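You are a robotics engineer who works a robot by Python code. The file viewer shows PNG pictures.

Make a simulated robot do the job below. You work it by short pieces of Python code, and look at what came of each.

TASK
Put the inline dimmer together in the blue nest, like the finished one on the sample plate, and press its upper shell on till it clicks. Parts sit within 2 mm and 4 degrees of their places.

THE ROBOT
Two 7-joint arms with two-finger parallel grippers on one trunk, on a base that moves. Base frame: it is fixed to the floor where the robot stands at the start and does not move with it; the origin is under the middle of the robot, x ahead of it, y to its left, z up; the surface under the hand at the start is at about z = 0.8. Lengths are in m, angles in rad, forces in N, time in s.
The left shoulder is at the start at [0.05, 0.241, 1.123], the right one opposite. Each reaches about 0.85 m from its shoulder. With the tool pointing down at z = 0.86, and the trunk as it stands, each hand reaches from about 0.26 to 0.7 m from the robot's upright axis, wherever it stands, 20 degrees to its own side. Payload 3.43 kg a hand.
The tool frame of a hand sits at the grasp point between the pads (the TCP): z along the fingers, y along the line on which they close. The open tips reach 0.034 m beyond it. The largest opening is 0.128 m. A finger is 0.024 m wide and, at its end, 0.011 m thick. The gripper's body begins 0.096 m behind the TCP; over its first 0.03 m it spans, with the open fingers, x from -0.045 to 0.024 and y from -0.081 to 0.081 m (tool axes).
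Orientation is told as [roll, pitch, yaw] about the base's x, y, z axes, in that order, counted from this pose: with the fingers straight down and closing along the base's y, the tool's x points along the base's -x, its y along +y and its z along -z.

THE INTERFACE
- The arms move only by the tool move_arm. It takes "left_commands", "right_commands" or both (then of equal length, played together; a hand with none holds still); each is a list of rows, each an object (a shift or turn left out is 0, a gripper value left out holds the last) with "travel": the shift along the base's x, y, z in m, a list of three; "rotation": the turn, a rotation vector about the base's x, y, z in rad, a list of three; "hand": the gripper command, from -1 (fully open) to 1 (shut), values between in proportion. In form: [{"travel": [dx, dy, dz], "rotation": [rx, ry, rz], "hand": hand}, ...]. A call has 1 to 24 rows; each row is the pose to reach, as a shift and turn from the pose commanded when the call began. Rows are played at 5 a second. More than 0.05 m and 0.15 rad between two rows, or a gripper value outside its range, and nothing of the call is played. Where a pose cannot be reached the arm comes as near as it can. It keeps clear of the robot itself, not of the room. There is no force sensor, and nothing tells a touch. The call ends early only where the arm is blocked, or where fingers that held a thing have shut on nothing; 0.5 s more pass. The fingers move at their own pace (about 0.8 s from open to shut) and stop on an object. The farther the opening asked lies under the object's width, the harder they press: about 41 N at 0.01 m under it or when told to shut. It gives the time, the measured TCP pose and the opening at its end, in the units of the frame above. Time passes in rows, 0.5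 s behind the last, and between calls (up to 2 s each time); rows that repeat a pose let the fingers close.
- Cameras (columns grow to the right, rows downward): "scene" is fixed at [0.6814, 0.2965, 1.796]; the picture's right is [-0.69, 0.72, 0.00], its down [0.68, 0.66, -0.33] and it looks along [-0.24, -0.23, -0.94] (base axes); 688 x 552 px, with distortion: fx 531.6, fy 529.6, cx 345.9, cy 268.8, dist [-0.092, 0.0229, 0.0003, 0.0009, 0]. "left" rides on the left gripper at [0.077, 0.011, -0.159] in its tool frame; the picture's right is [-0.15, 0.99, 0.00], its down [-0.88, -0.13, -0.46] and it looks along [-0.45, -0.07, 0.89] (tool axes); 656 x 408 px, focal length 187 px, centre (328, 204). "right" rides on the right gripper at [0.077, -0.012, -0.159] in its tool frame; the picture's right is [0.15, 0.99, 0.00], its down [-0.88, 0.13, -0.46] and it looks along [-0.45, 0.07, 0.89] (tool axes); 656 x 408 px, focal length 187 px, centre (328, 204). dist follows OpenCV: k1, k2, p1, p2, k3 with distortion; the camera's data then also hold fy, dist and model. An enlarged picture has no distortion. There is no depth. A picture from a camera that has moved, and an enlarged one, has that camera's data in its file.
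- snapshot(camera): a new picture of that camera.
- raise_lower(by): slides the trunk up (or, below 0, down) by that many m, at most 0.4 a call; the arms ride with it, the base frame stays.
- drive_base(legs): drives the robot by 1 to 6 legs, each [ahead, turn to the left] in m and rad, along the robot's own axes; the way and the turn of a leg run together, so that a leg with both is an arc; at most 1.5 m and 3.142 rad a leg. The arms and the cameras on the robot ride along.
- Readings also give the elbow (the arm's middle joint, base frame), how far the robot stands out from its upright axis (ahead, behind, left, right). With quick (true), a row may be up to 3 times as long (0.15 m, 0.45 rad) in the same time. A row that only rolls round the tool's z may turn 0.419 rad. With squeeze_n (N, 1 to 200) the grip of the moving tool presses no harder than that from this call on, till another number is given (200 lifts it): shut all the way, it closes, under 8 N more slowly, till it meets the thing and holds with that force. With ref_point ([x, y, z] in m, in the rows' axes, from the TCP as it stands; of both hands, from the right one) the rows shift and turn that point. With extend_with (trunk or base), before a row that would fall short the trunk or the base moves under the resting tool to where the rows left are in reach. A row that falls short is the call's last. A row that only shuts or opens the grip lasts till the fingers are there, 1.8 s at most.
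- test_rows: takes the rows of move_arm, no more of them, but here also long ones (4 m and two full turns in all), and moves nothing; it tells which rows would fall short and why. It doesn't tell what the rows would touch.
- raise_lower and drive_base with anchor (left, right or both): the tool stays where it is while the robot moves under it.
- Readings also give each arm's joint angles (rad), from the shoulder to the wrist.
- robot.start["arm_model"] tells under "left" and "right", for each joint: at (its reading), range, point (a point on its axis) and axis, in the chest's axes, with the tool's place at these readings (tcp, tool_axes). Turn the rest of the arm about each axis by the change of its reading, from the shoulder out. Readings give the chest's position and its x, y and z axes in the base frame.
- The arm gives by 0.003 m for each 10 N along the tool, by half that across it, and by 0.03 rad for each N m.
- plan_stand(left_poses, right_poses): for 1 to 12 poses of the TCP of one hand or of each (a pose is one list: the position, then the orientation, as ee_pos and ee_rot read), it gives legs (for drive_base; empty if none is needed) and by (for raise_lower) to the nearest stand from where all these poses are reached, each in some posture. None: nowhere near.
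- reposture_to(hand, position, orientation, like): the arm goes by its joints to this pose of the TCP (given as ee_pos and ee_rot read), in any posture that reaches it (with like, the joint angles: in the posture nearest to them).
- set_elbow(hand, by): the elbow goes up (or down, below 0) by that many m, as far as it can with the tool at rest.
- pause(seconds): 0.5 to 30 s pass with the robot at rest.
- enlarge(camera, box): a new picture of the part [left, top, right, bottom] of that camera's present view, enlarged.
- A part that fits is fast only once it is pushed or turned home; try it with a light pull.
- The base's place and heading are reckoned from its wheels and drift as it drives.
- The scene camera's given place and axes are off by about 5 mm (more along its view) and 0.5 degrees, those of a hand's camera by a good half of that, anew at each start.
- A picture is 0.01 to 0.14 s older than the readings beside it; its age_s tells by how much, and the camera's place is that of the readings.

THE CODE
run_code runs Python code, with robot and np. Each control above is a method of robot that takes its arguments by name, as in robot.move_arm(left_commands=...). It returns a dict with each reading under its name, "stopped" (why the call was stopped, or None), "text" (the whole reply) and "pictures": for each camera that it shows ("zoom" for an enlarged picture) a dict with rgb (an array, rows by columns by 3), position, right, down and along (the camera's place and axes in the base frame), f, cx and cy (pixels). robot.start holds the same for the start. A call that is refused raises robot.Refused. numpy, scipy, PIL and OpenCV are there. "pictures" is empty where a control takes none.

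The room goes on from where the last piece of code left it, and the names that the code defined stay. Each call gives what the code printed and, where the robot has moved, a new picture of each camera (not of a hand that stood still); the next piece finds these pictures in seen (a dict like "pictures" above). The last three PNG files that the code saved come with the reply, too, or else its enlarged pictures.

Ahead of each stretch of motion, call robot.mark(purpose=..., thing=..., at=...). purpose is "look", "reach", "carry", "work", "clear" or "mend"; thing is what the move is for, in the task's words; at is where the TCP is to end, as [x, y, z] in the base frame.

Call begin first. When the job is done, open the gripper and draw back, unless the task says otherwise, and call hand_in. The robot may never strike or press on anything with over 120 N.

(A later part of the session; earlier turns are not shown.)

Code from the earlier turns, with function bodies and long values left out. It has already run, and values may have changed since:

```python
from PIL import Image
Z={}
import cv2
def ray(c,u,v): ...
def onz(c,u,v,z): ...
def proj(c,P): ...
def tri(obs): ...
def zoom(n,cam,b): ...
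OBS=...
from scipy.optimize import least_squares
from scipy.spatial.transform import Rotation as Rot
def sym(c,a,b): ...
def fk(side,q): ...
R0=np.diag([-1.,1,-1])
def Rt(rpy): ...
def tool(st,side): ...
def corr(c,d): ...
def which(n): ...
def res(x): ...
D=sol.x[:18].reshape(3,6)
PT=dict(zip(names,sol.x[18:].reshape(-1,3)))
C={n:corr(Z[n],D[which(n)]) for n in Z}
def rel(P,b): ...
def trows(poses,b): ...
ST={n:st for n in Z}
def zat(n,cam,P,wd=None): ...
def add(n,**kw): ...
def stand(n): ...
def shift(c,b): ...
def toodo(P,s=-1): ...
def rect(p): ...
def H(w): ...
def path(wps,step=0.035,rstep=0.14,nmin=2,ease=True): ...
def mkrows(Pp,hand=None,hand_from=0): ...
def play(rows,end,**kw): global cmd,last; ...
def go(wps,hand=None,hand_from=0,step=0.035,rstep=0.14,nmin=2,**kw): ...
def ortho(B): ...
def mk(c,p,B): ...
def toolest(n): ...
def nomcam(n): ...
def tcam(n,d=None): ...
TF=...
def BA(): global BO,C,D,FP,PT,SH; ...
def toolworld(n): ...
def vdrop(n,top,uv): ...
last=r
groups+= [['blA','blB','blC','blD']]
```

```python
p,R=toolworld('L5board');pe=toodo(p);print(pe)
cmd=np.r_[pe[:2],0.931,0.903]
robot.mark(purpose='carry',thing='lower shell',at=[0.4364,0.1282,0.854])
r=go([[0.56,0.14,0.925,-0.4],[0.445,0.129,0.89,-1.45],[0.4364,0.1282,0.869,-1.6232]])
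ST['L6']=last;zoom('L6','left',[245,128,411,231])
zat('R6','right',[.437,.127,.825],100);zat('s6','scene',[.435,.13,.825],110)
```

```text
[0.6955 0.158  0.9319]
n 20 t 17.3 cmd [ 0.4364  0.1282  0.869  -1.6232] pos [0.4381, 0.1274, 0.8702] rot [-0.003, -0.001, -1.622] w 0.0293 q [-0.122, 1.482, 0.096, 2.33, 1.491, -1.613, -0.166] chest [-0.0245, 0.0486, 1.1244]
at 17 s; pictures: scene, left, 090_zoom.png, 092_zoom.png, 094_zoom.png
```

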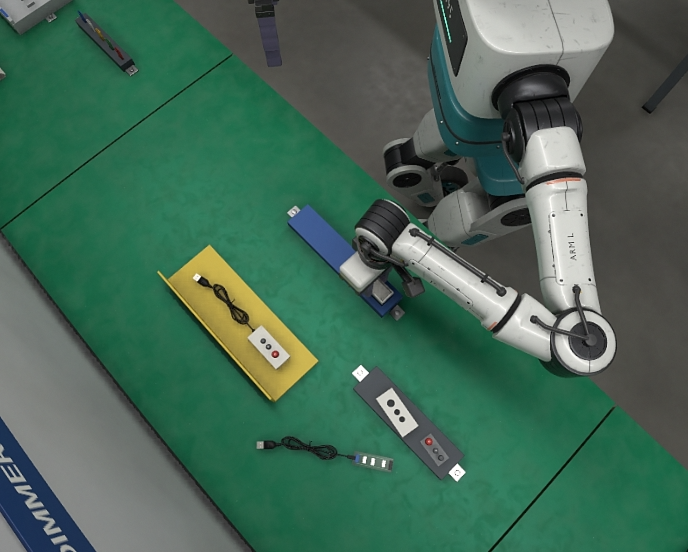

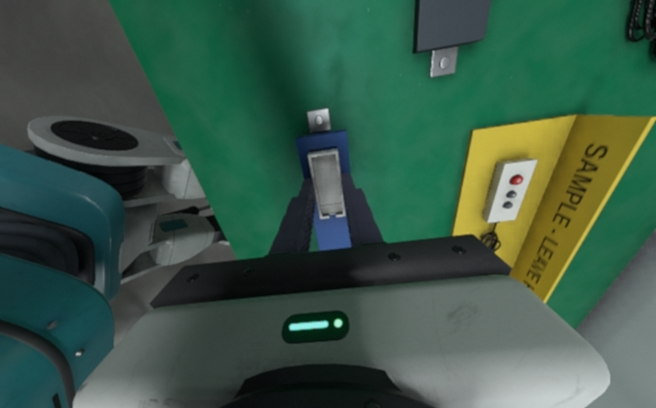

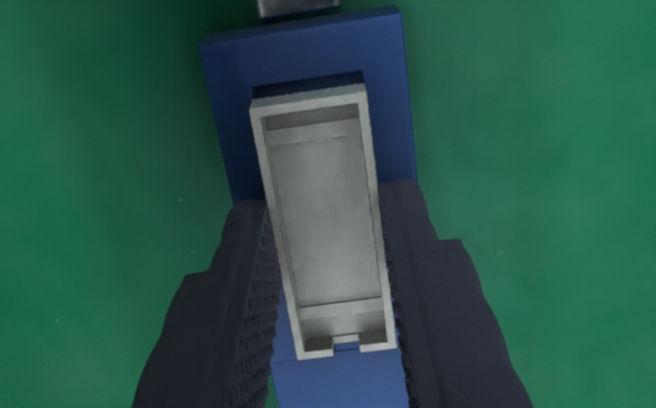

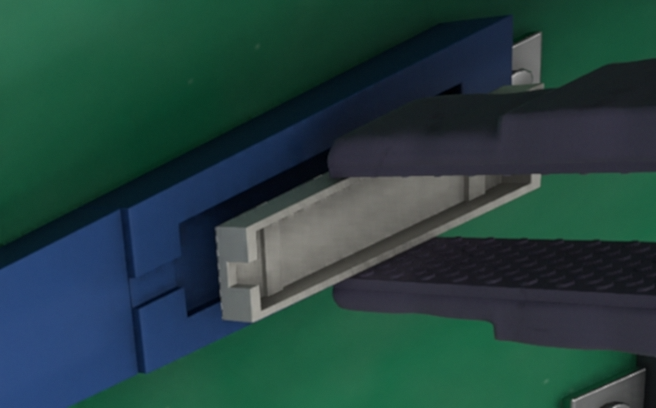

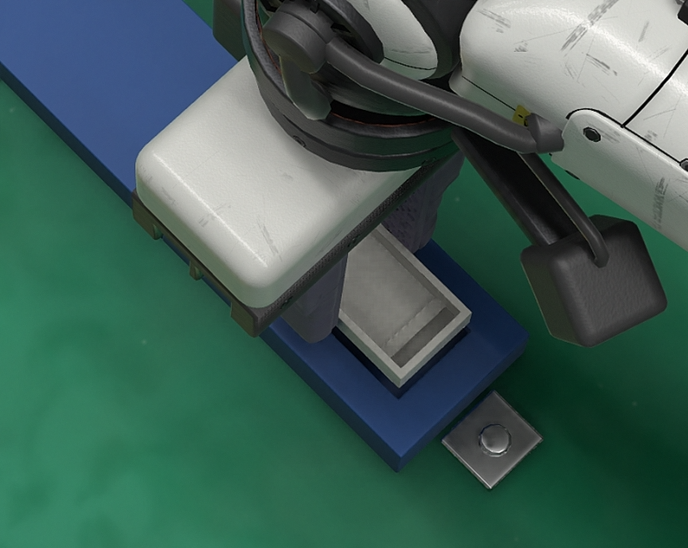

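```python
from scipy.ndimage import map_coordinates, gaussian_filter
def lin(c):
    if '_g' not in c: c['_g']=gaussian_filter(np.sqrt(c['rgb'].astype(float)+4),(0.7,0.7,0))
    return c['_g']
def edgepts(c,A,B,rad=5,n=24,minc=0.06):
    img=lin(c);a,b=proj(c,A),proj(c,B);t=(b-a)/np.linalg.norm(b-a);nn=np.array([-t[1],t[0]]);out=[]
    s=np.arange(-rad,rad+.01,.25)
    for f in np.linspace(.08,.92,n):
        q=a+f*(b-a)
        if not(rad+2<q[0]<img.shape[1]-rad-2 and rad+2<q[1]<img.shape[0]-rad-2):continue
        pr=np.mean([[map_coordinates(img[...,k],[(q+o*t)[1]+s*nn[1],(q+o*t)[0]+s*nn[0]],order=1) for k in range(3)] for o in(-2,-1,0,1,2)],axis=0)**2
        g=np.linalg.norm(pr[:,4:]-pr[:,:-4],axis=0);i=g.argmax()
        if i<2 or i>len(g)-3 or g[i]<1.2:continue
        lo,hi=max(i-4,0),min(i+5,len(g));w=np.maximum(g[lo:hi]-.6*g[i],0)
        out.append(q+nn*(s[2:-2][lo:hi]@w/w.sum()))
    return np.array(out).reshape(-1,2)
def linedist(c,A,B,pts):
    a,b=proj(c,A),proj(c,B);t=(b-a)/np.linalg.norm(b-a);return (pts-a)@np.array([-t[1],t[0]])
def fitedges(model,x0,prior,rads=(7,4,3)):
    x0=np.array(x0,float);x=x0.copy()
    for rad in rads:
        E=[edgepts(c,A,B,rad) for c,A,B in model(x)]
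        f=lambda y:np.r_[np.concatenate([linedist(c,A,B,e) for (c,A,B),e in zip(model(y),E)]),]
        def g(y):
            r=f(y);return np.r_[np.sign(r)*np.sqrt(np.log1p((r/.6)**2))*.5,(y-x0)/prior]
        x=least_squares(g,x,x_scale=1e-3).x
    r=f(x);print('edge fit n',len(r),'med',np.median(abs(r)).round(2),'per edge',[round(float(np.median(linedist(c,A,B,e))),1) if len(e) else None for (c,A,B),e in zip(model(x),E)])
    return x
def draw(fn,segs,gam=0.6,k=2):
    c=segs[0][0];im=(255*(c['rgb']/255.)**gam).astype(np.uint8);im=cv2.resize(im,None,fx=k,fy=k,interpolation=cv2.INTER_CUBIC)
    for cc,A,B in segs:
        if cc['rgb'] is not c['rgb']:continue
        a,b=[tuple(int(v) for v in((proj(cc,P)+.5)*k-.5)*16) for P in(A,B)];cv2.line(im,a,b,(255,60,0),1,cv2.LINE_AA,4)
    Image.fromarray(im).save(fn)
# part frames: x from the cable end to the red end, z up
def PW(x,P): return np.array(x[:3])+Rot.from_euler('z',x[3]).apply(P)
def PTl(x,P,tilt=None):
    q=Rot.from_euler('z',x[3]).apply(P if tilt is None else Rot.from_rotvec([*tilt,0]).apply(P));return np.array(x[:3])+q*[1,-1,-1]
def rectsegs(L,W,z=0,x0=0): 
    P=[[x0-L/2,W/2,z],[x0+L/2,W/2,z],[x0+L/2,-W/2,z],[x0-L/2,-W/2,z]];return [(P[i],P[(i+1)%4]) for i in range(4)]
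pc,_,_,ph=rect('p');NEST=np.r_[pc,ph]
for k in['nE','nF','nG','nH','pA','pB','pC','pD']:print(k,Rot.from_euler('z',-ph).apply(PT[k]-pc))
t6=tcam('L6')
LS=(.0757,.0297)
m=lambda x:[(t6,PTl(x,A),PTl(x,B)) for A,B in rectsegs(*LS)]
xs=fitedges(m,[0,0,.0286,0],[.002,.002,.0003,.02]);print('shell in tool',xs);sg=m(xs)
nsegs=[([.0517,.0277,0],[.0517,-.0277,0]),([.0517,.0277,0],[.008,.0277,0]),([.0517,-.0277,0],[.008,-.0277,0]),([.0385,.0156,0],[.0385,-.0156,0]),([-.0517,.019,0],[-.0517,.013,0])]
m=lambda x:[(t6,PTl(x,A),PTl(x,B)) for A,B in nsegs]
p,R=toolest('L6');print(p,Rot.from_matrix(R@R0.T).as_euler('xyz'))
xn=fitedges(m,[0,-.001,p[2]-.819,0],[.003,.003,.0005,.02]);print('nest in tool',xn)
draw('o1.png',sg+m(xn))
```

```text
nE [-0.052   0.0277 -0.    ]
nF [ 0.0515  0.0278 -0.0001]
nG [ 0.0519 -0.0277 -0.    ]
nH [-0.052  -0.0276  0.    ]
pA [-0.0385  0.0157 -0.    ]
pB [0.0385 0.0156 0.    ]
pC [ 0.0385 -0.0156 -0.    ]
pD [-0.0386 -0.0157  0.    ]
edge fit n 90 med 0.18 per edge [-0.2, 0.1, -0.5, 0.1]
shell in tool [ 0.0001 -0.0001  0.0286 -0.0013]
[0.4381 0.1275 0.87  ] [-0.0018  0.0001 -1.6222]
edge fit n 120 med 0.23 per edge [0.2, 0.2, -0.7, -0.2, 0.0]
nest in tool [ 0.0007 -0.0007  0.0505  0.0023]
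at 17 s; pictures: o1.png
```

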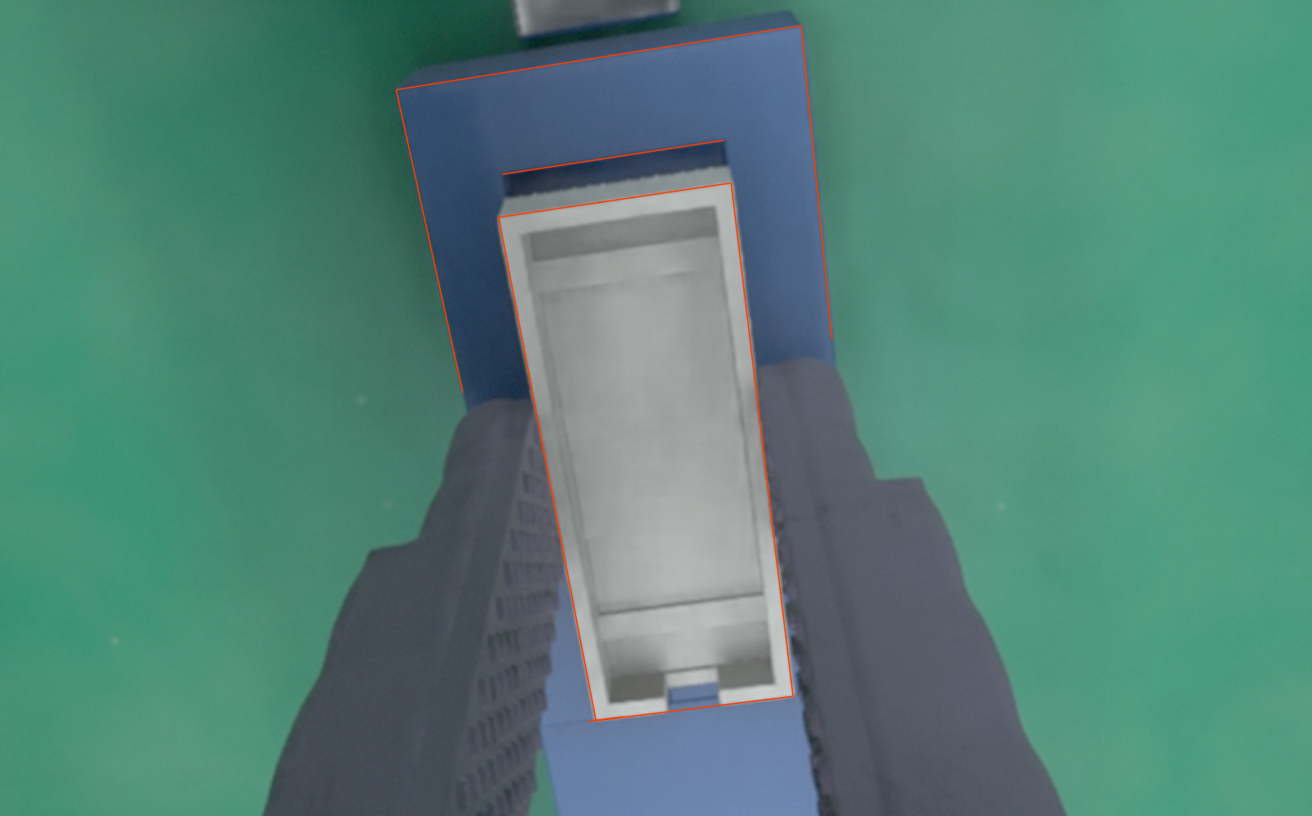

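```python
def wcam(n,ref=None):
    if which(n)==0:return corr(Z[n],D[0])
    c=C['R5nest'];return mk(Z[n],c['position'],np.array([c['right'],c['down'],c['along']]).T)
def off(c,d):
    lin(c);c=dict(c);c['cx']+=d[0]*1000;c['cy']+=d[1]*1000;return c
def regnest(n):
    c=wcam(n)
    if which(n)==0: S=[([.0517,.0277,0],[.0517,-.0277,0]),([.0517,.0277,0],[.015,.0277,0]),([.0517,-.0277,0],[.015,-.0277,0])]
    else: S=[([-.052,.0277,0],[-.052,.006,0]),([-.052,-.0277,0],[-.052,-.006,0]),([-.052,.0277,0],[.0517,.0277,0]),([-.052,-.0277,0],[-.035,-.0277,0])]
    d=fitedges(lambda d:[(off(c,d),PW(NEST,A),PW(NEST,B)) for A,B in S],[0,0],[.005,.005]);print(n,'px shift',d*1000);return off(c,d)
cs,cr=regnest('s6'),regnest('R6')
L,W=LS[0]/2,LS[1]/2
m=lambda x:[(cs,PW(x,A),PW(x,B)) for A,B in[([L,W,0],[L,-W,0]),([L,W,0],[.015,W,0]),([L,-W,0],[.018,-W,0])]]+[(cr,PW(x,A),PW(x,B)) for A,B in[([-L,W,-.0101],[-L,-W,-.0101]),([-L,-W,0],[L,-W,0]),([-L,W,0],[-L,W,-.0101]),([-L,-W,0],[-L,-W,-.0101]),([-L,W,0],[-L,.005,0])]]
x=fitedges(m,NEST+[.0006,-.0006,.0219,0],[.003,.003,.003,.02]);print(x-NEST)
draw('o1.png',m(x)[3:])
```

```text
edge fit n 72 med 0.44 per edge [-0.0, 0.9, -0.4]
s6 px shift [ 0.4371 -0.5476]
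edge fit n 96 med 0.23 per edge [0.1, 0.1, -0.9, 0.5]
R6 px shift [-0.1515  1.6166]
edge fit n 192 med 0.35 per edge [-0.2, 0.5, -0.1, -0.1, 0.6, 0.7, -0.2, 0.5]
[ 0.0007 -0.0001  0.0214 -0.0015]
at 17 s; pictures: o1.png
```

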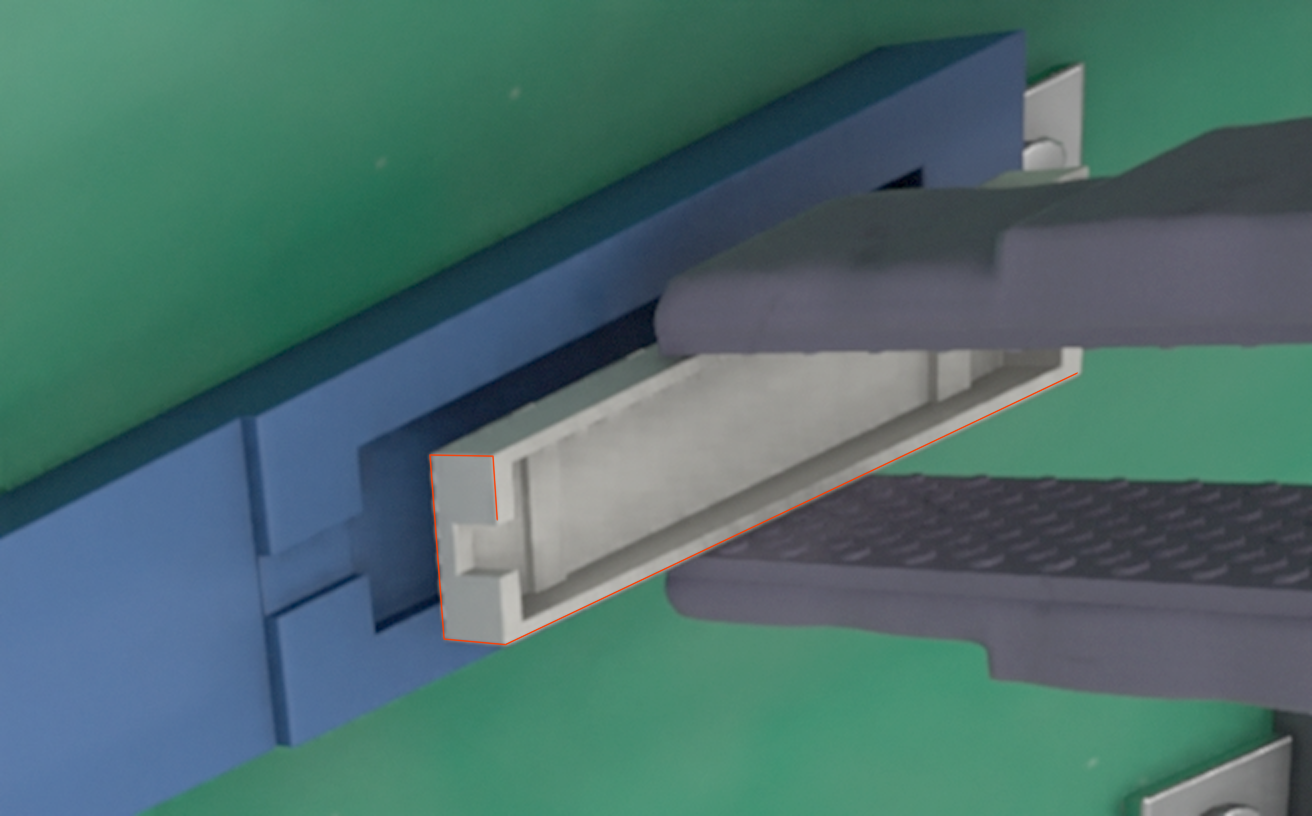

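```python
r=go([cmd+[-0.0006,0.0004,-0.0098,0.002]],step=0.008)
def look_lower(tag,h):
    ST['L'+tag]=last;zoom('L'+tag,'left',[245,122,411,225]);zat('R'+tag,'right',[.437,.127,.825],100);zat('s'+tag,'scene',[.435,.13,.825],110)
    t=tcam('L'+tag)
    xs=fitedges(lambda x:[(t,PTl(x,A),PTl(x,B)) for A,B in rectsegs(*LS)],[0,0,.0286,0],[.002,.002,.0003,.02]);print('shell in tool',xs)
    xn=fitedges(lambda x:[(t,PTl(x,A),PTl(x,B)) for A,B in nsegs[:3]],[0,0,h,0],[.003,.003,.0005,.02]);print('nest in tool',xn)
    cs,cr=regnest('s'+tag),regnest('R'+tag);L,W=LS[0]/2,LS[1]/2
    m=lambda x:[(cs,PW(x,A),PW(x,B)) for A,B in[([L,W,0],[L,-W,0]),([L,W,0],[.015,W,0]),([L,-W,0],[.018,-W,0])]]+[(cr,PW(x,A),PW(x,B)) for A,B in[([-L,-W,0],[L,-W,0]),([-L,W,0],[-L,W,-.006]),([-L,-W,0],[-L,-W,-.006]),([-L,W,0],[-L,.005,0]),([-L,-W,0],[-L,-.005,0])]]
    x=fitedges(m,NEST+[0,0,h-.0286,0],[.003,.003,.003,.02]);print('shell - nest',x-NEST)
look_lower('7',.0407)
```

```text
n 2 t 18.1 cmd [ 0.4358  0.1286  0.8592 -1.6212] pos [0.4375, 0.1273, 0.8607] rot [-0.003, -0.001, -1.62] w 0.0293 q [-0.138, 1.471, 0.075, 2.328, 1.457, -1.593, -0.168] chest [-0.0244, 0.0488, 1.1244]
edge fit n 93 med 0.2 per edge [-0.3, 0.1, -0.3, 0.1]
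shell in tool [ 0.0001 -0.0001  0.0286 -0.001 ]
edge fit n 72 med 0.25 per edge [0.0, 0.3, -0.9]
nest in tool [ 0.0004 -0.0003  0.0398 -0.0007]
edge fit n 72 med 0.45 per edge [-0.0, 0.8, -0.5]
s7 px shift [ 0.4769 -0.5802]
edge fit n 96 med 0.24 per edge [0.1, 0.1, -1.0, 0.4]
R7 px shift [-0.4465  1.8971]
edge fit n 167 med 0.24 per edge [-0.1, 0.3, -0.3, -1.9, -0.1, -1.2, -0.2, -0.1]
shell - nest [0.0006 0.0012 0.012  0.0066]
at 18 s; pictures: scene, left, 098_zoom.png, 100_zoom.png, 102_zoom.png
```

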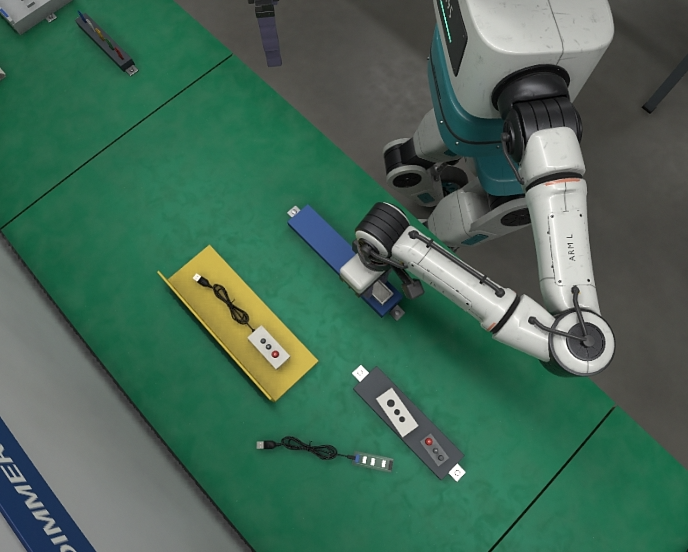

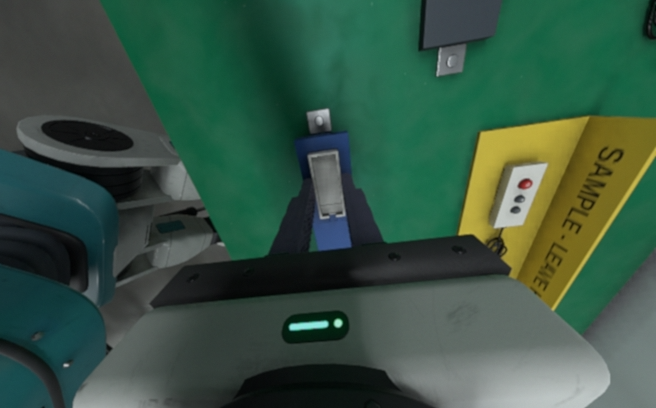

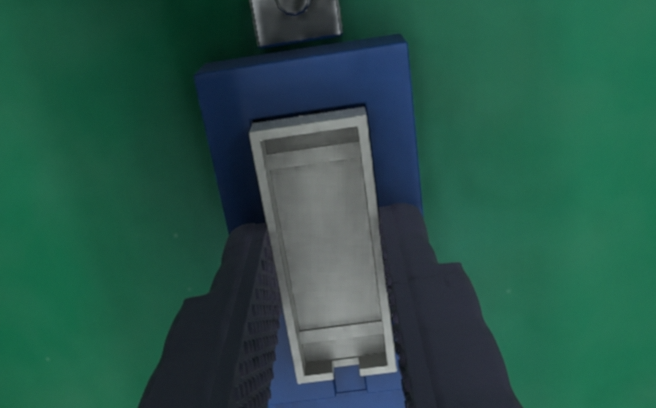

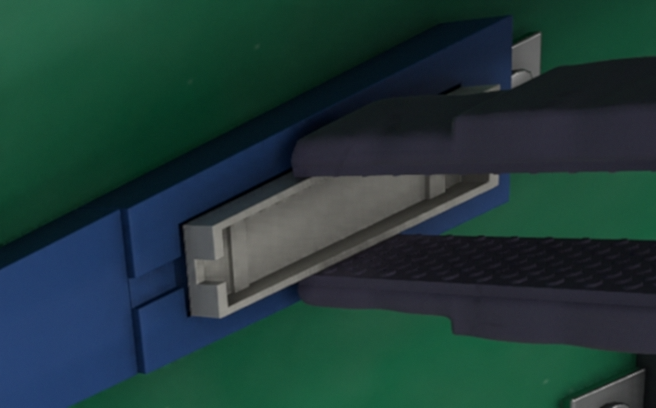

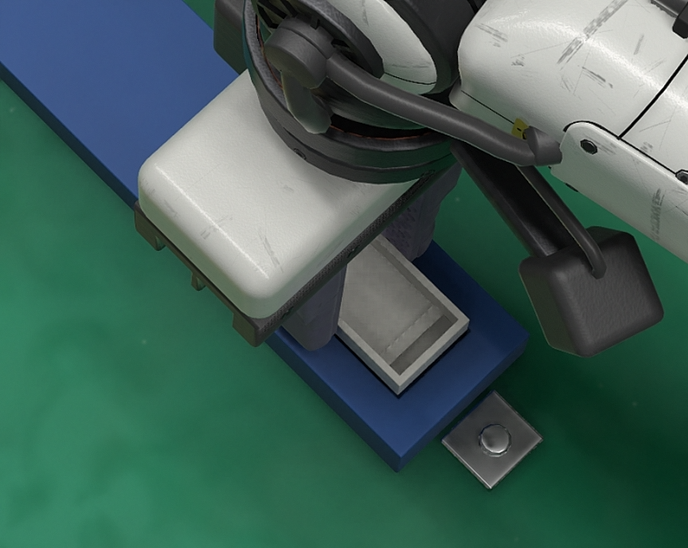

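```python
r=go([cmd+[-0.0003,0.0001,-0.0058,0.0]],step=0.004)
look_lower('8',.0349)
```

```text
n 2 t 18.7 cmd [ 0.4355  0.1287  0.8534 -1.6212] pos [0.4359, 0.1263, 0.8561] rot [0.002, 0.0, -1.62] w 0.0293 q [-0.15, 1.463, 0.072, 2.33, 1.438, -1.587, -0.166] chest [-0.0247, 0.0489, 1.1245]
edge fit n 93 med 0.19 per edge [-0.2, 0.0, -0.4, 0.1]
shell in tool [ 0.0001 -0.0001  0.0286 -0.0008]
edge fit n 72 med 0.17 per edge [-0.0, 0.0, 0.0]
nest in tool [0.0006 0.0004 0.0348 0.0008]
edge fit n 72 med 0.41 per edge [0.0, 0.8, -0.4]
s8 px shift [ 0.4888 -0.599 ]
edge fit n 96 med 0.16 per edge [0.1, 0.1, -0.7, 0.3]
R8 px shift [-1.1559  2.4561]
edge fit n 192 med 0.16 per edge [-0.2, 0.5, -0.2, 0.5, 0.2, -0.0, 0.1, -0.1]
shell - nest [-0.0005 -0.0005  0.0068  0.0004]
at 19 s; pictures: scene, left, 106_zoom.png, 108_zoom.png, 110_zoom.png
```

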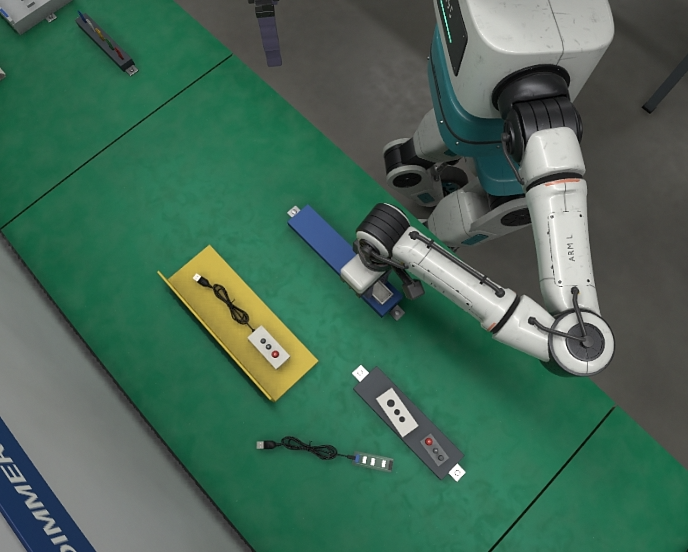

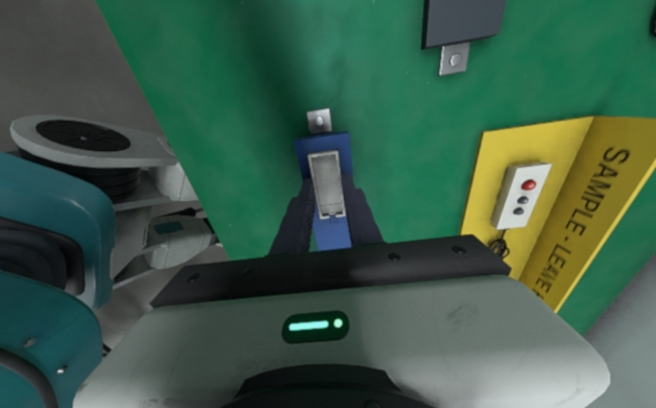

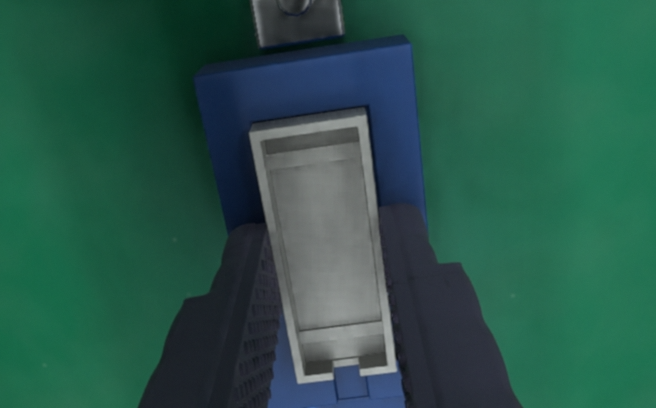

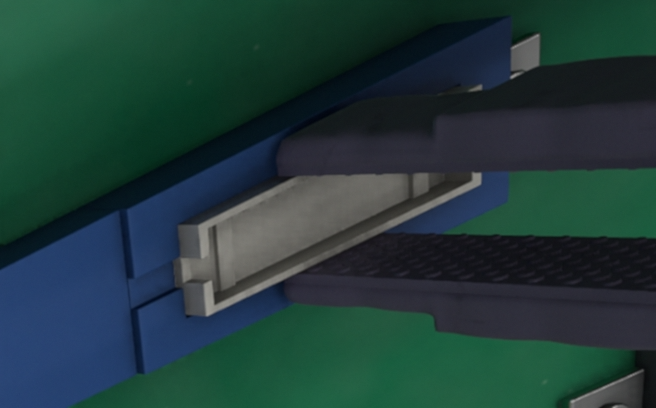

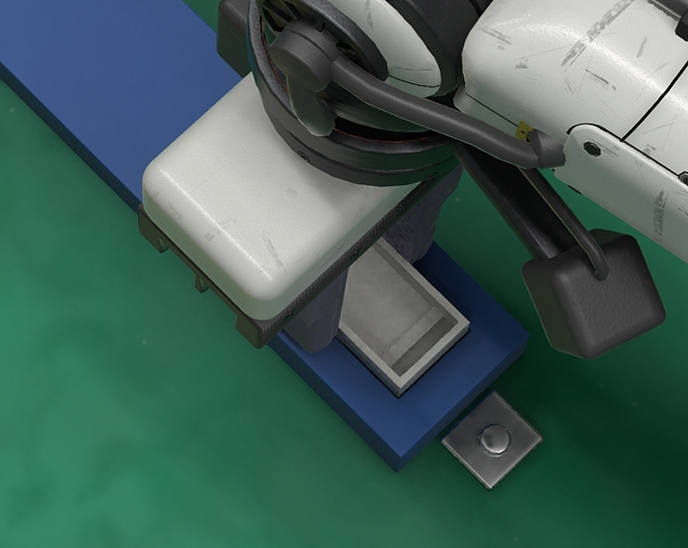

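```python
ax=PT['bB']-PT['bA'];ax[2]=0;ax/=np.linalg.norm(ax);bh=np.arctan2(ax[1],ax[0])
g=toodo((PT['bA']+PT['bD'])/2-0.016*ax)+[-.0006,.0004,0];gy=bh-BO[-1][2]-np.pi;print(g,gy)
robot.mark(purpose='clear',thing='lower shell',at=[float(cmd[0]),float(cmd[1]),0.875])
rows=[{'hand':H(0.040)},{'travel':[0,0,0.008]},{'travel':[0,0,0.022]}]
play(rows,cmd+[0,0,0.022,0])
ST['L9']=last;zoom('L9','left',[245,122,411,225])
robot.mark(purpose='reach',thing='circuit board with cable',at=[float(g[0]),float(g[1]),0.836])
r=go([[0.55,0.21,0.895,-1.35],[g[0]-.01,g[1]-.006,0.875,gy-.03],[g[0],g[1],0.856,gy]],hand=H(0.024))
ST['L10']=last;zoom('L10','left',[235,105,421,221])
zat('R10','right',[.437,.127,.825],100);zat('s10','scene',[.435,.13,.825],100)
```

```text
[0.6971 0.2991 0.8037] -1.0144243276341318
n 3 t 20.3 cmd [ 0.4355  0.1287  0.8754 -1.6212] pos [0.4358, 0.1278, 0.8756] rot [0.003, -0.002, -1.621] w 0.0404 q [-0.164, 1.457, 0.171, 2.344, 1.494, -1.651, -0.162] chest [-0.0244, 0.0487, 1.1244]
n 11 t 23.0 cmd [ 0.6971  0.2991  0.856  -1.0144] pos [0.6966, 0.2964, 0.8573] rot [-0.003, 0.003, -1.016] w 0.0251 q [-0.768, 1.833, 0.351, 1.122, 1.944, -1.279, -0.668] chest [-0.0244, 0.0487, 1.1243]
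at 23 s; pictures: scene, left, 116_zoom.png, 118_zoom.png, 120_zoom.png
```

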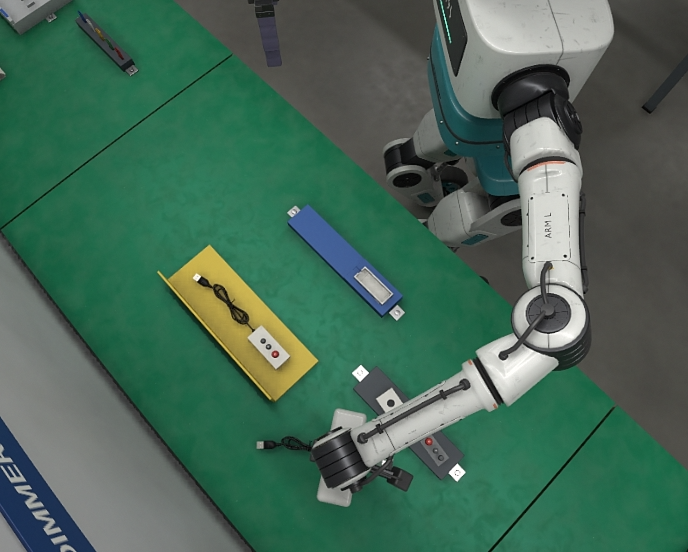

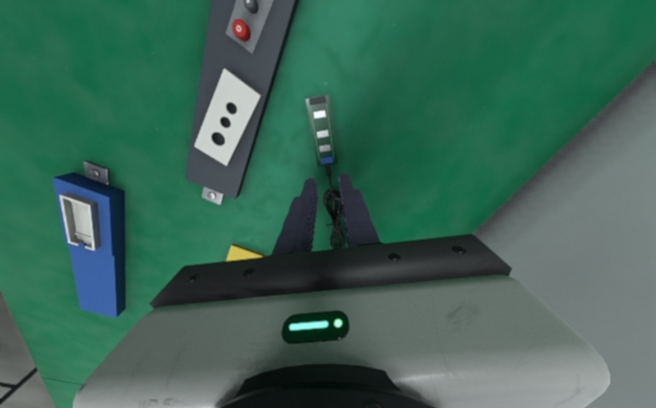

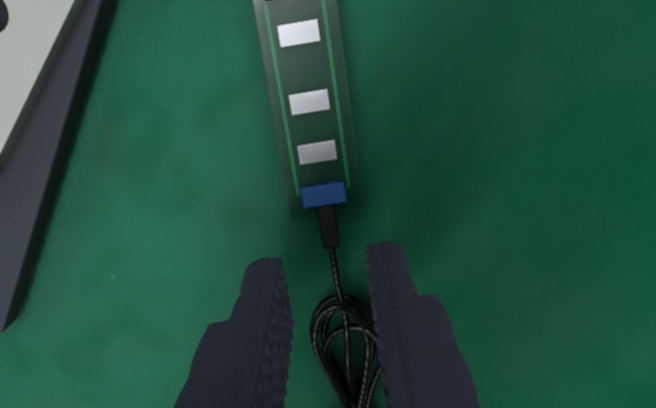

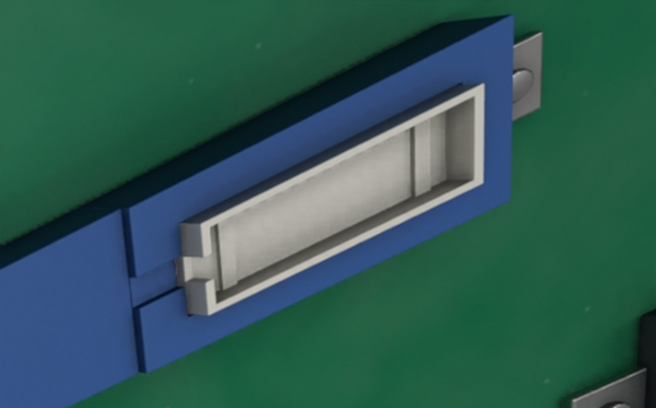

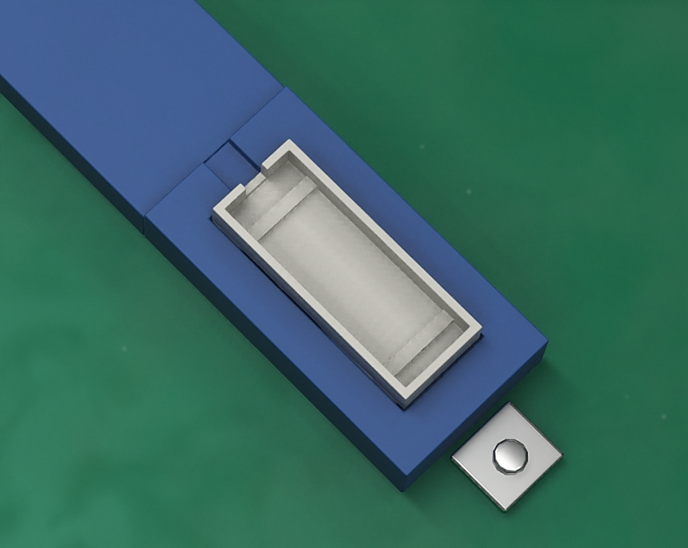

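```python
ST['L10b']=last;zoom('L10b','left',[245,88,411,191])
ST['L10c']=last;zoom('L10c','left',[286,143,372,197])
zat('L10nest','left',[.437,.125,.82],150)
for n in['L10b','L10c','L10nest']:
    Image.fromarray(cv2.resize((255*(Z[n]['rgb']/255.)**.55).astype(np.uint8),None,fx=2,fy=2,interpolation=cv2.INTER_CUBIC)).save(n+'.png')
```

```text
at 23 s; pictures: L10b.png, L10c.png, L10nest.png
```

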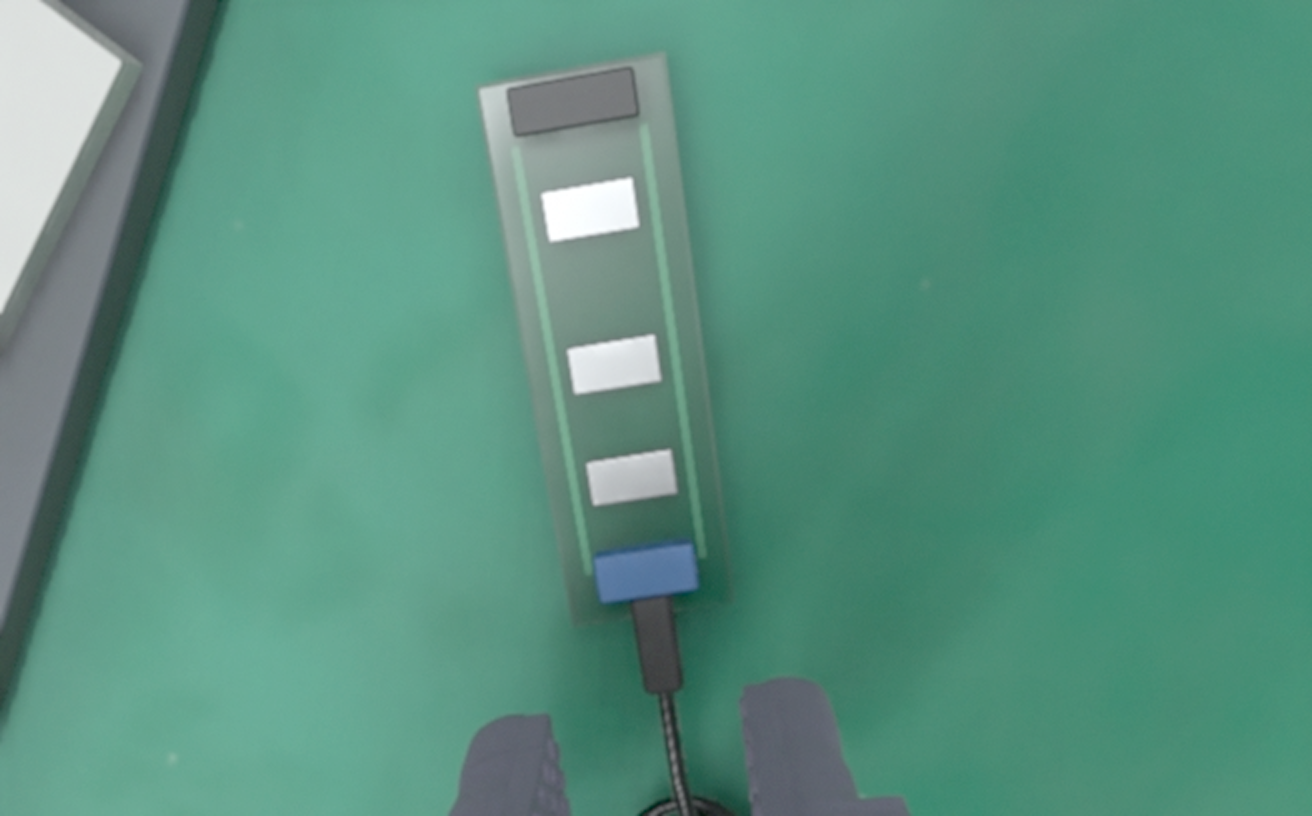

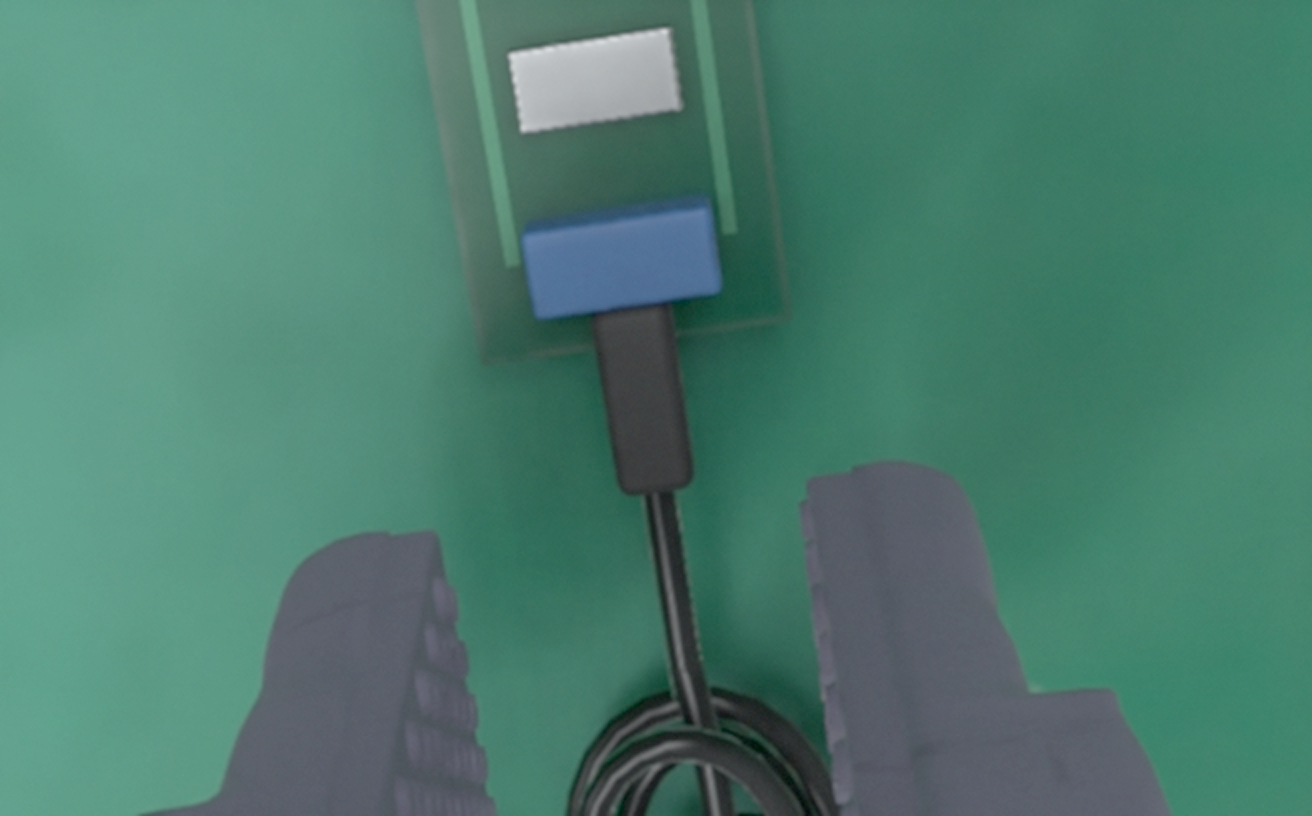

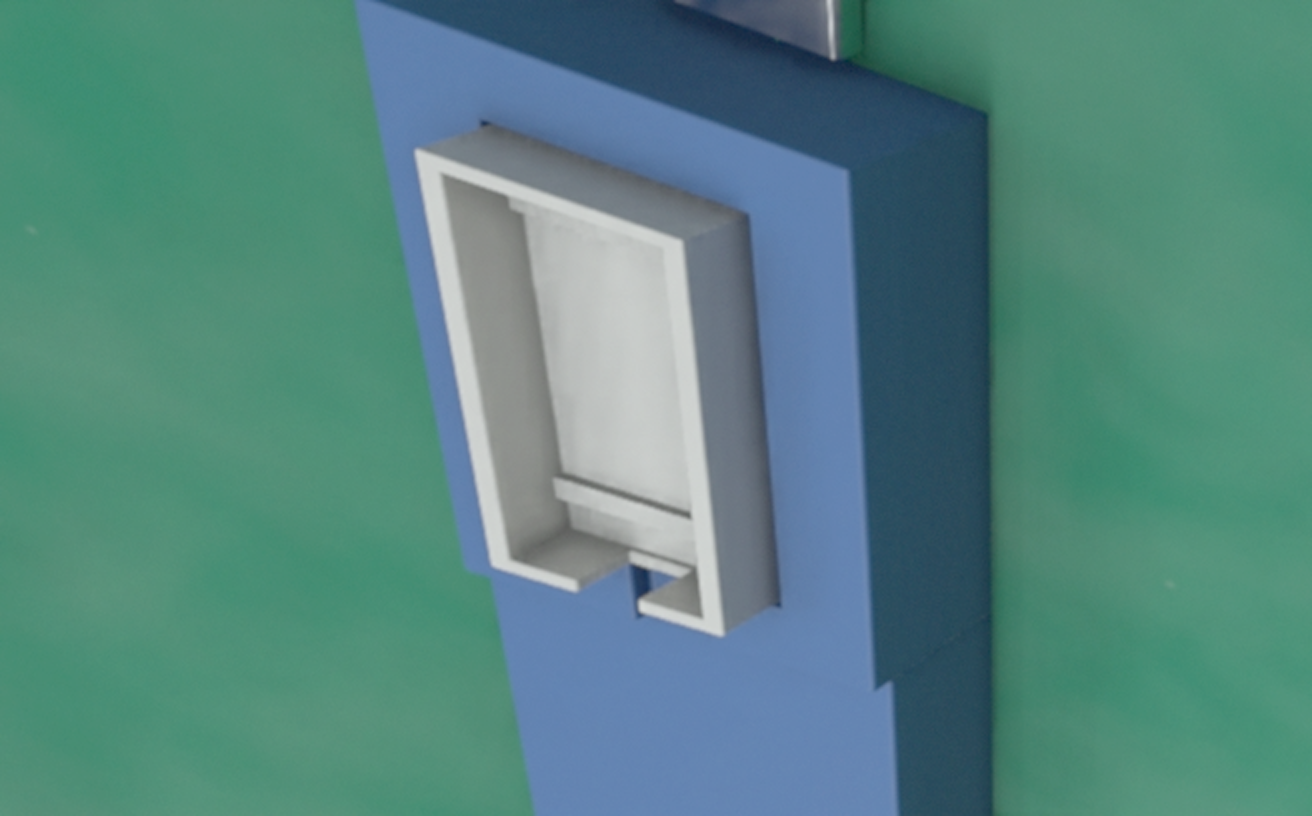

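```python
def add2(n,**kw): add(n,**{k:((u-.5)/2,(v-.5)/2) for k,(u,v) in kw.items()})
add2('L10b',bB=(479,89),bC=(665,54),bA=(573,626),bD=(734,599),sw3=(590.5,209.5),sw2=(614,364.5),sw1=(631.5,477.5),blB=(594,558),blC=(694,545),blD=(699,589),blA=(600,604),uC=(124,63))
add('board',bC=(550,372))
add2('L10nest',nG=(849,170),nH=(874,690),nE=(464,570),mB=(414,150),mC=(683,241),mD=(723,636),mA=(492,566),tab2=(838,59))
add('s10',mA=(290,139),mB=(482,326),mC=(405,400),mD=(212,209),nE=(286,86),nF=(548,341),nG=(406,478))
add2('L10b',kkB=(507,89),kkC=(634,67),kkD=(638,116),kkA=(513,137))
add('board',kkB=(564,255),kkC=(550,349),kkD=(519,343),kkA=(533,250))
TF+=[('L10c',218,266,1,-1),('L10c',403.5,239.5,1,1)]
groups+=[['mA','mB','mC','mD']]
BA()
for p in'pmbuk':print(p,rect(p),toodo(rect(p)[0]))
p,R=toolworld('L10b');print('tool',p,Rot.from_matrix(R@R0.T).as_euler('xyz'))
for k in['bA','bB','bC','bD','blA','blB','sw1','sw2','sw3','kkA','kkB']:print(k,PT[k],R.T@(PT[k]-p))
h2=lambda u,v:((u-.5)/2,(v-.5)/2)
mc,_,_,mh=rect('m');SHL=np.r_[mc,mh];loc=lambda X,P:Rot.from_euler('z',-X[3]).apply(np.array(P)-X[:3])
for uv in[(441,173),(662,249),(703,619),(511,560),(578,581),(639,601)]:print('inner',loc(SHL,onz(C['L10nest'],*h2(*uv),mc[2])))
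def onloc(X,c,uv,axis,val):
    p,d=ray(c,*uv);p=loc(X,p);d=Rot.from_euler('z',-X[3]).apply(d);return p+d*(val-p[axis])/d[axis]
for uv in[(553,478),(556,497),(571,528)]:print('rib/floor',onloc(SHL,C['L10nest'],h2(*uv),1,.0126))
print('notch',onloc(SHL,C['L10nest'],h2(630,551),1,.004))
print('step',vdrop('L10nest',PT['nH'],h2(891,680)),'nest h',vdrop('L10nest',PT['nG'],h2(988,114)))
bc,_,_,bh=rect('b');BRD=np.r_[bc,bh]
for uv in[(620,492),(693,486),(690,688)]:print('relief end',loc(BRD,onz(C['L10c'],*h2(*uv),.8072)))
for uv in[(360,332),(339,327),(400,280),(420,283)]:print('relief side',onloc(BRD,C['R5board'],uv,1,.003))
for uv in[(364,276),(372,278)]:print('board side',onloc(BRD,C['R5board'],uv,1,.012))
for k in['blA','blB','sw1','sw2','sw3','kkA','kkB','bA','bB']:print(k,loc(BRD,PT[k]))
```

```text
rms 2.6260530366370283 max 48.37086628578753
[[-0.0019  0.0086  0.0109 -0.0017  0.0023  0.0045]
 [-0.      0.0007 -0.001  -0.0025 -0.0008 -0.0017]
 [ 0.0003 -0.0019  0.0023 -0.      0.0015  0.0024]]
[[ 0.      0.      0.    ]
 [-0.0026 -0.0003  0.0081]
 [-0.0006  0.0008  0.0054]] [-0.0005  0.0009 -0.0004]
[[-0.0001  0.0003 -0.0006 -0.0002 -0.0001 -0.0015]
 [-0.0005 -0.0001  0.0002 -0.0002 -0.001  -0.0003]
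 [-0.0001  0.0006 -0.0003 -0.0001  0.0014 -0.001 ]
 [-0.0005  0.0002 -0.0002 -0.0003 -0.0004  0.    ]
 [ 0.0003 -0.0003  0.0003  0.0002  0.0002 -0.0005]
 [-0.0001 -0.0002  0.0005  0.     -0.001   0.0028]
 [ 0.     -0.0001  0.0001  0.0006 -0.0006  0.0009]
 [-0.0002 -0.0001 -0.0004  0.0001 -0.0001  0.0008]
 [ 0.0002  0.0001  0.0005 -0.0006  0.0008 -0.0016]]
p (array([0.4348, 0.1308, 0.8195]), np.float64(0.07676148313484746), np.float64(0.031126759830176647), np.float64(1.5264561621944563)) [0.4361 0.1276 0.8195]
m (array([0.433 , 0.1309, 0.8255]), np.float64(0.0758264226946037), np.float64(0.030182575915292238), np.float64(1.5260424150247005)) [0.4344 0.1277 0.8255]
b (array([0.6673, 0.3467, 0.8   ]), np.float64(0.07072579407474072), np.float64(0.024675221324219905), np.float64(2.1336099644805033)) [0.6698 0.3423 0.8   ]
u (array([0.5766, 0.3195, 0.8189]), np.float64(0.08077087676968595), np.float64(0.034531324249636196), np.float64(1.3589905374885103)) [0.579  0.3156 0.8189]
k (array([0.5789, 0.4106, 0.8128]), np.float64(0.05211327073891435), np.float64(0.023931675646404395), np.float64(1.3838582744501842)) [0.5817 0.4066 0.8128]
tool [0.6941 0.3007 0.8561] [-0.0034  0.003  -1.0131]
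bA [0.676  0.3105 0.8033] [ 0.0177 -0.01    0.0528]
bB [0.6388 0.3696 0.8028] [ 0.0876 -0.0103  0.0536]
bC [0.6583 0.3833 0.7907] [0.0889 0.0136 0.0656]
bD [0.6962 0.3234 0.803 ] [0.018  0.0139 0.0532]
blA [0.6779 0.3165 0.8075] [ 0.0218 -0.0052  0.0487]
blB [0.6746 0.3218 0.8075] [ 0.0281 -0.0052  0.0487]
sw1 [0.6753 0.3337 0.8051] [0.0378 0.0017 0.0511]
sw2 [0.6672 0.3463 0.8051] [0.0528 0.0016 0.0511]
sw3 [0.6571 0.3625 0.8048] [0.0719 0.0015 0.0515]
kkA [0.645  0.3664 0.8013] [ 0.0816 -0.0067  0.0551]
kkB [0.6417 0.3712 0.7982] [ 0.0874 -0.0069  0.0582]
inner [0.0361 0.0127 0.    ]
inner [ 0.036  -0.0123  0.    ]
inner [-0.0344 -0.0122  0.    ]
inner [-0.0343  0.0126  0.    ]
inner [-0.0344  0.004   0.    ]
inner [-0.0347 -0.0038  0.    ]
rib/floor [-0.0228  0.0126 -0.0063]
rib/floor [-0.0267  0.0126 -0.0063]
rib/floor [-0.0341  0.0126 -0.0075]
notch [-0.034   0.004  -0.0066]
step (np.float64(0.00339955928734992), array([3.2163, 4.6543])) nest h (np.float64(0.01971541319416471), array([2.0426, 4.9759]))
relief end [-0.0455  0.0029  0.0072]
relief end [-0.0459 -0.0028  0.0072]
relief end [-0.0625 -0.0002  0.0072]
relief side [-0.0461  0.003   0.0072]
relief side [-0.0459  0.003   0.0032]
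relief side [-0.0321  0.003   0.0037]
relief side [-0.032   0.003   0.0072]
board side [-0.0354  0.012   0.0034]
board side [-0.0355  0.012   0.005 ]
blA [-0.0312  0.0071  0.0075]
blB [-0.0249  0.0071  0.0076]
sw1 [-0.0153  0.0002  0.0052]
sw2 [-0.0003  0.0002  0.0052]
sw3 [0.0189 0.0002 0.0049]
kkA [0.0286 0.0084 0.0014]
kkB [ 0.0344  0.0085 -0.0018]
bA [-0.0353  0.012   0.0034]
bB [0.0346 0.0119 0.0028]
at 23 s; pictures: none, as the robot has not moved
```

```python
def resid(th=2):
    for k in PT:
        for n,u,v in OBS[k]:
            e=proj(C[n],PT[k])-[u,v]
            if abs(e).max()>th:print(k,n,e)
resid(4)
```

```text
nE L10nest [3.0615 6.8057]
nG L10nest [0.4044 6.1784]
nH L10nest [0.8959 7.1315]
tab2 nest [-13.1982  -4.9851]
tab2 Lnest [-10.243    9.9011]
tab2 Rnest [-6.9153  6.4594]
tab2 L2nest [ 5.0271 -3.9912]
tab2 R5nest [-0.3192 11.9549]
tab2 L10nest [ -5.3509 -38.6967]
at 23 s; pictures: none, as the robot has not moved
```

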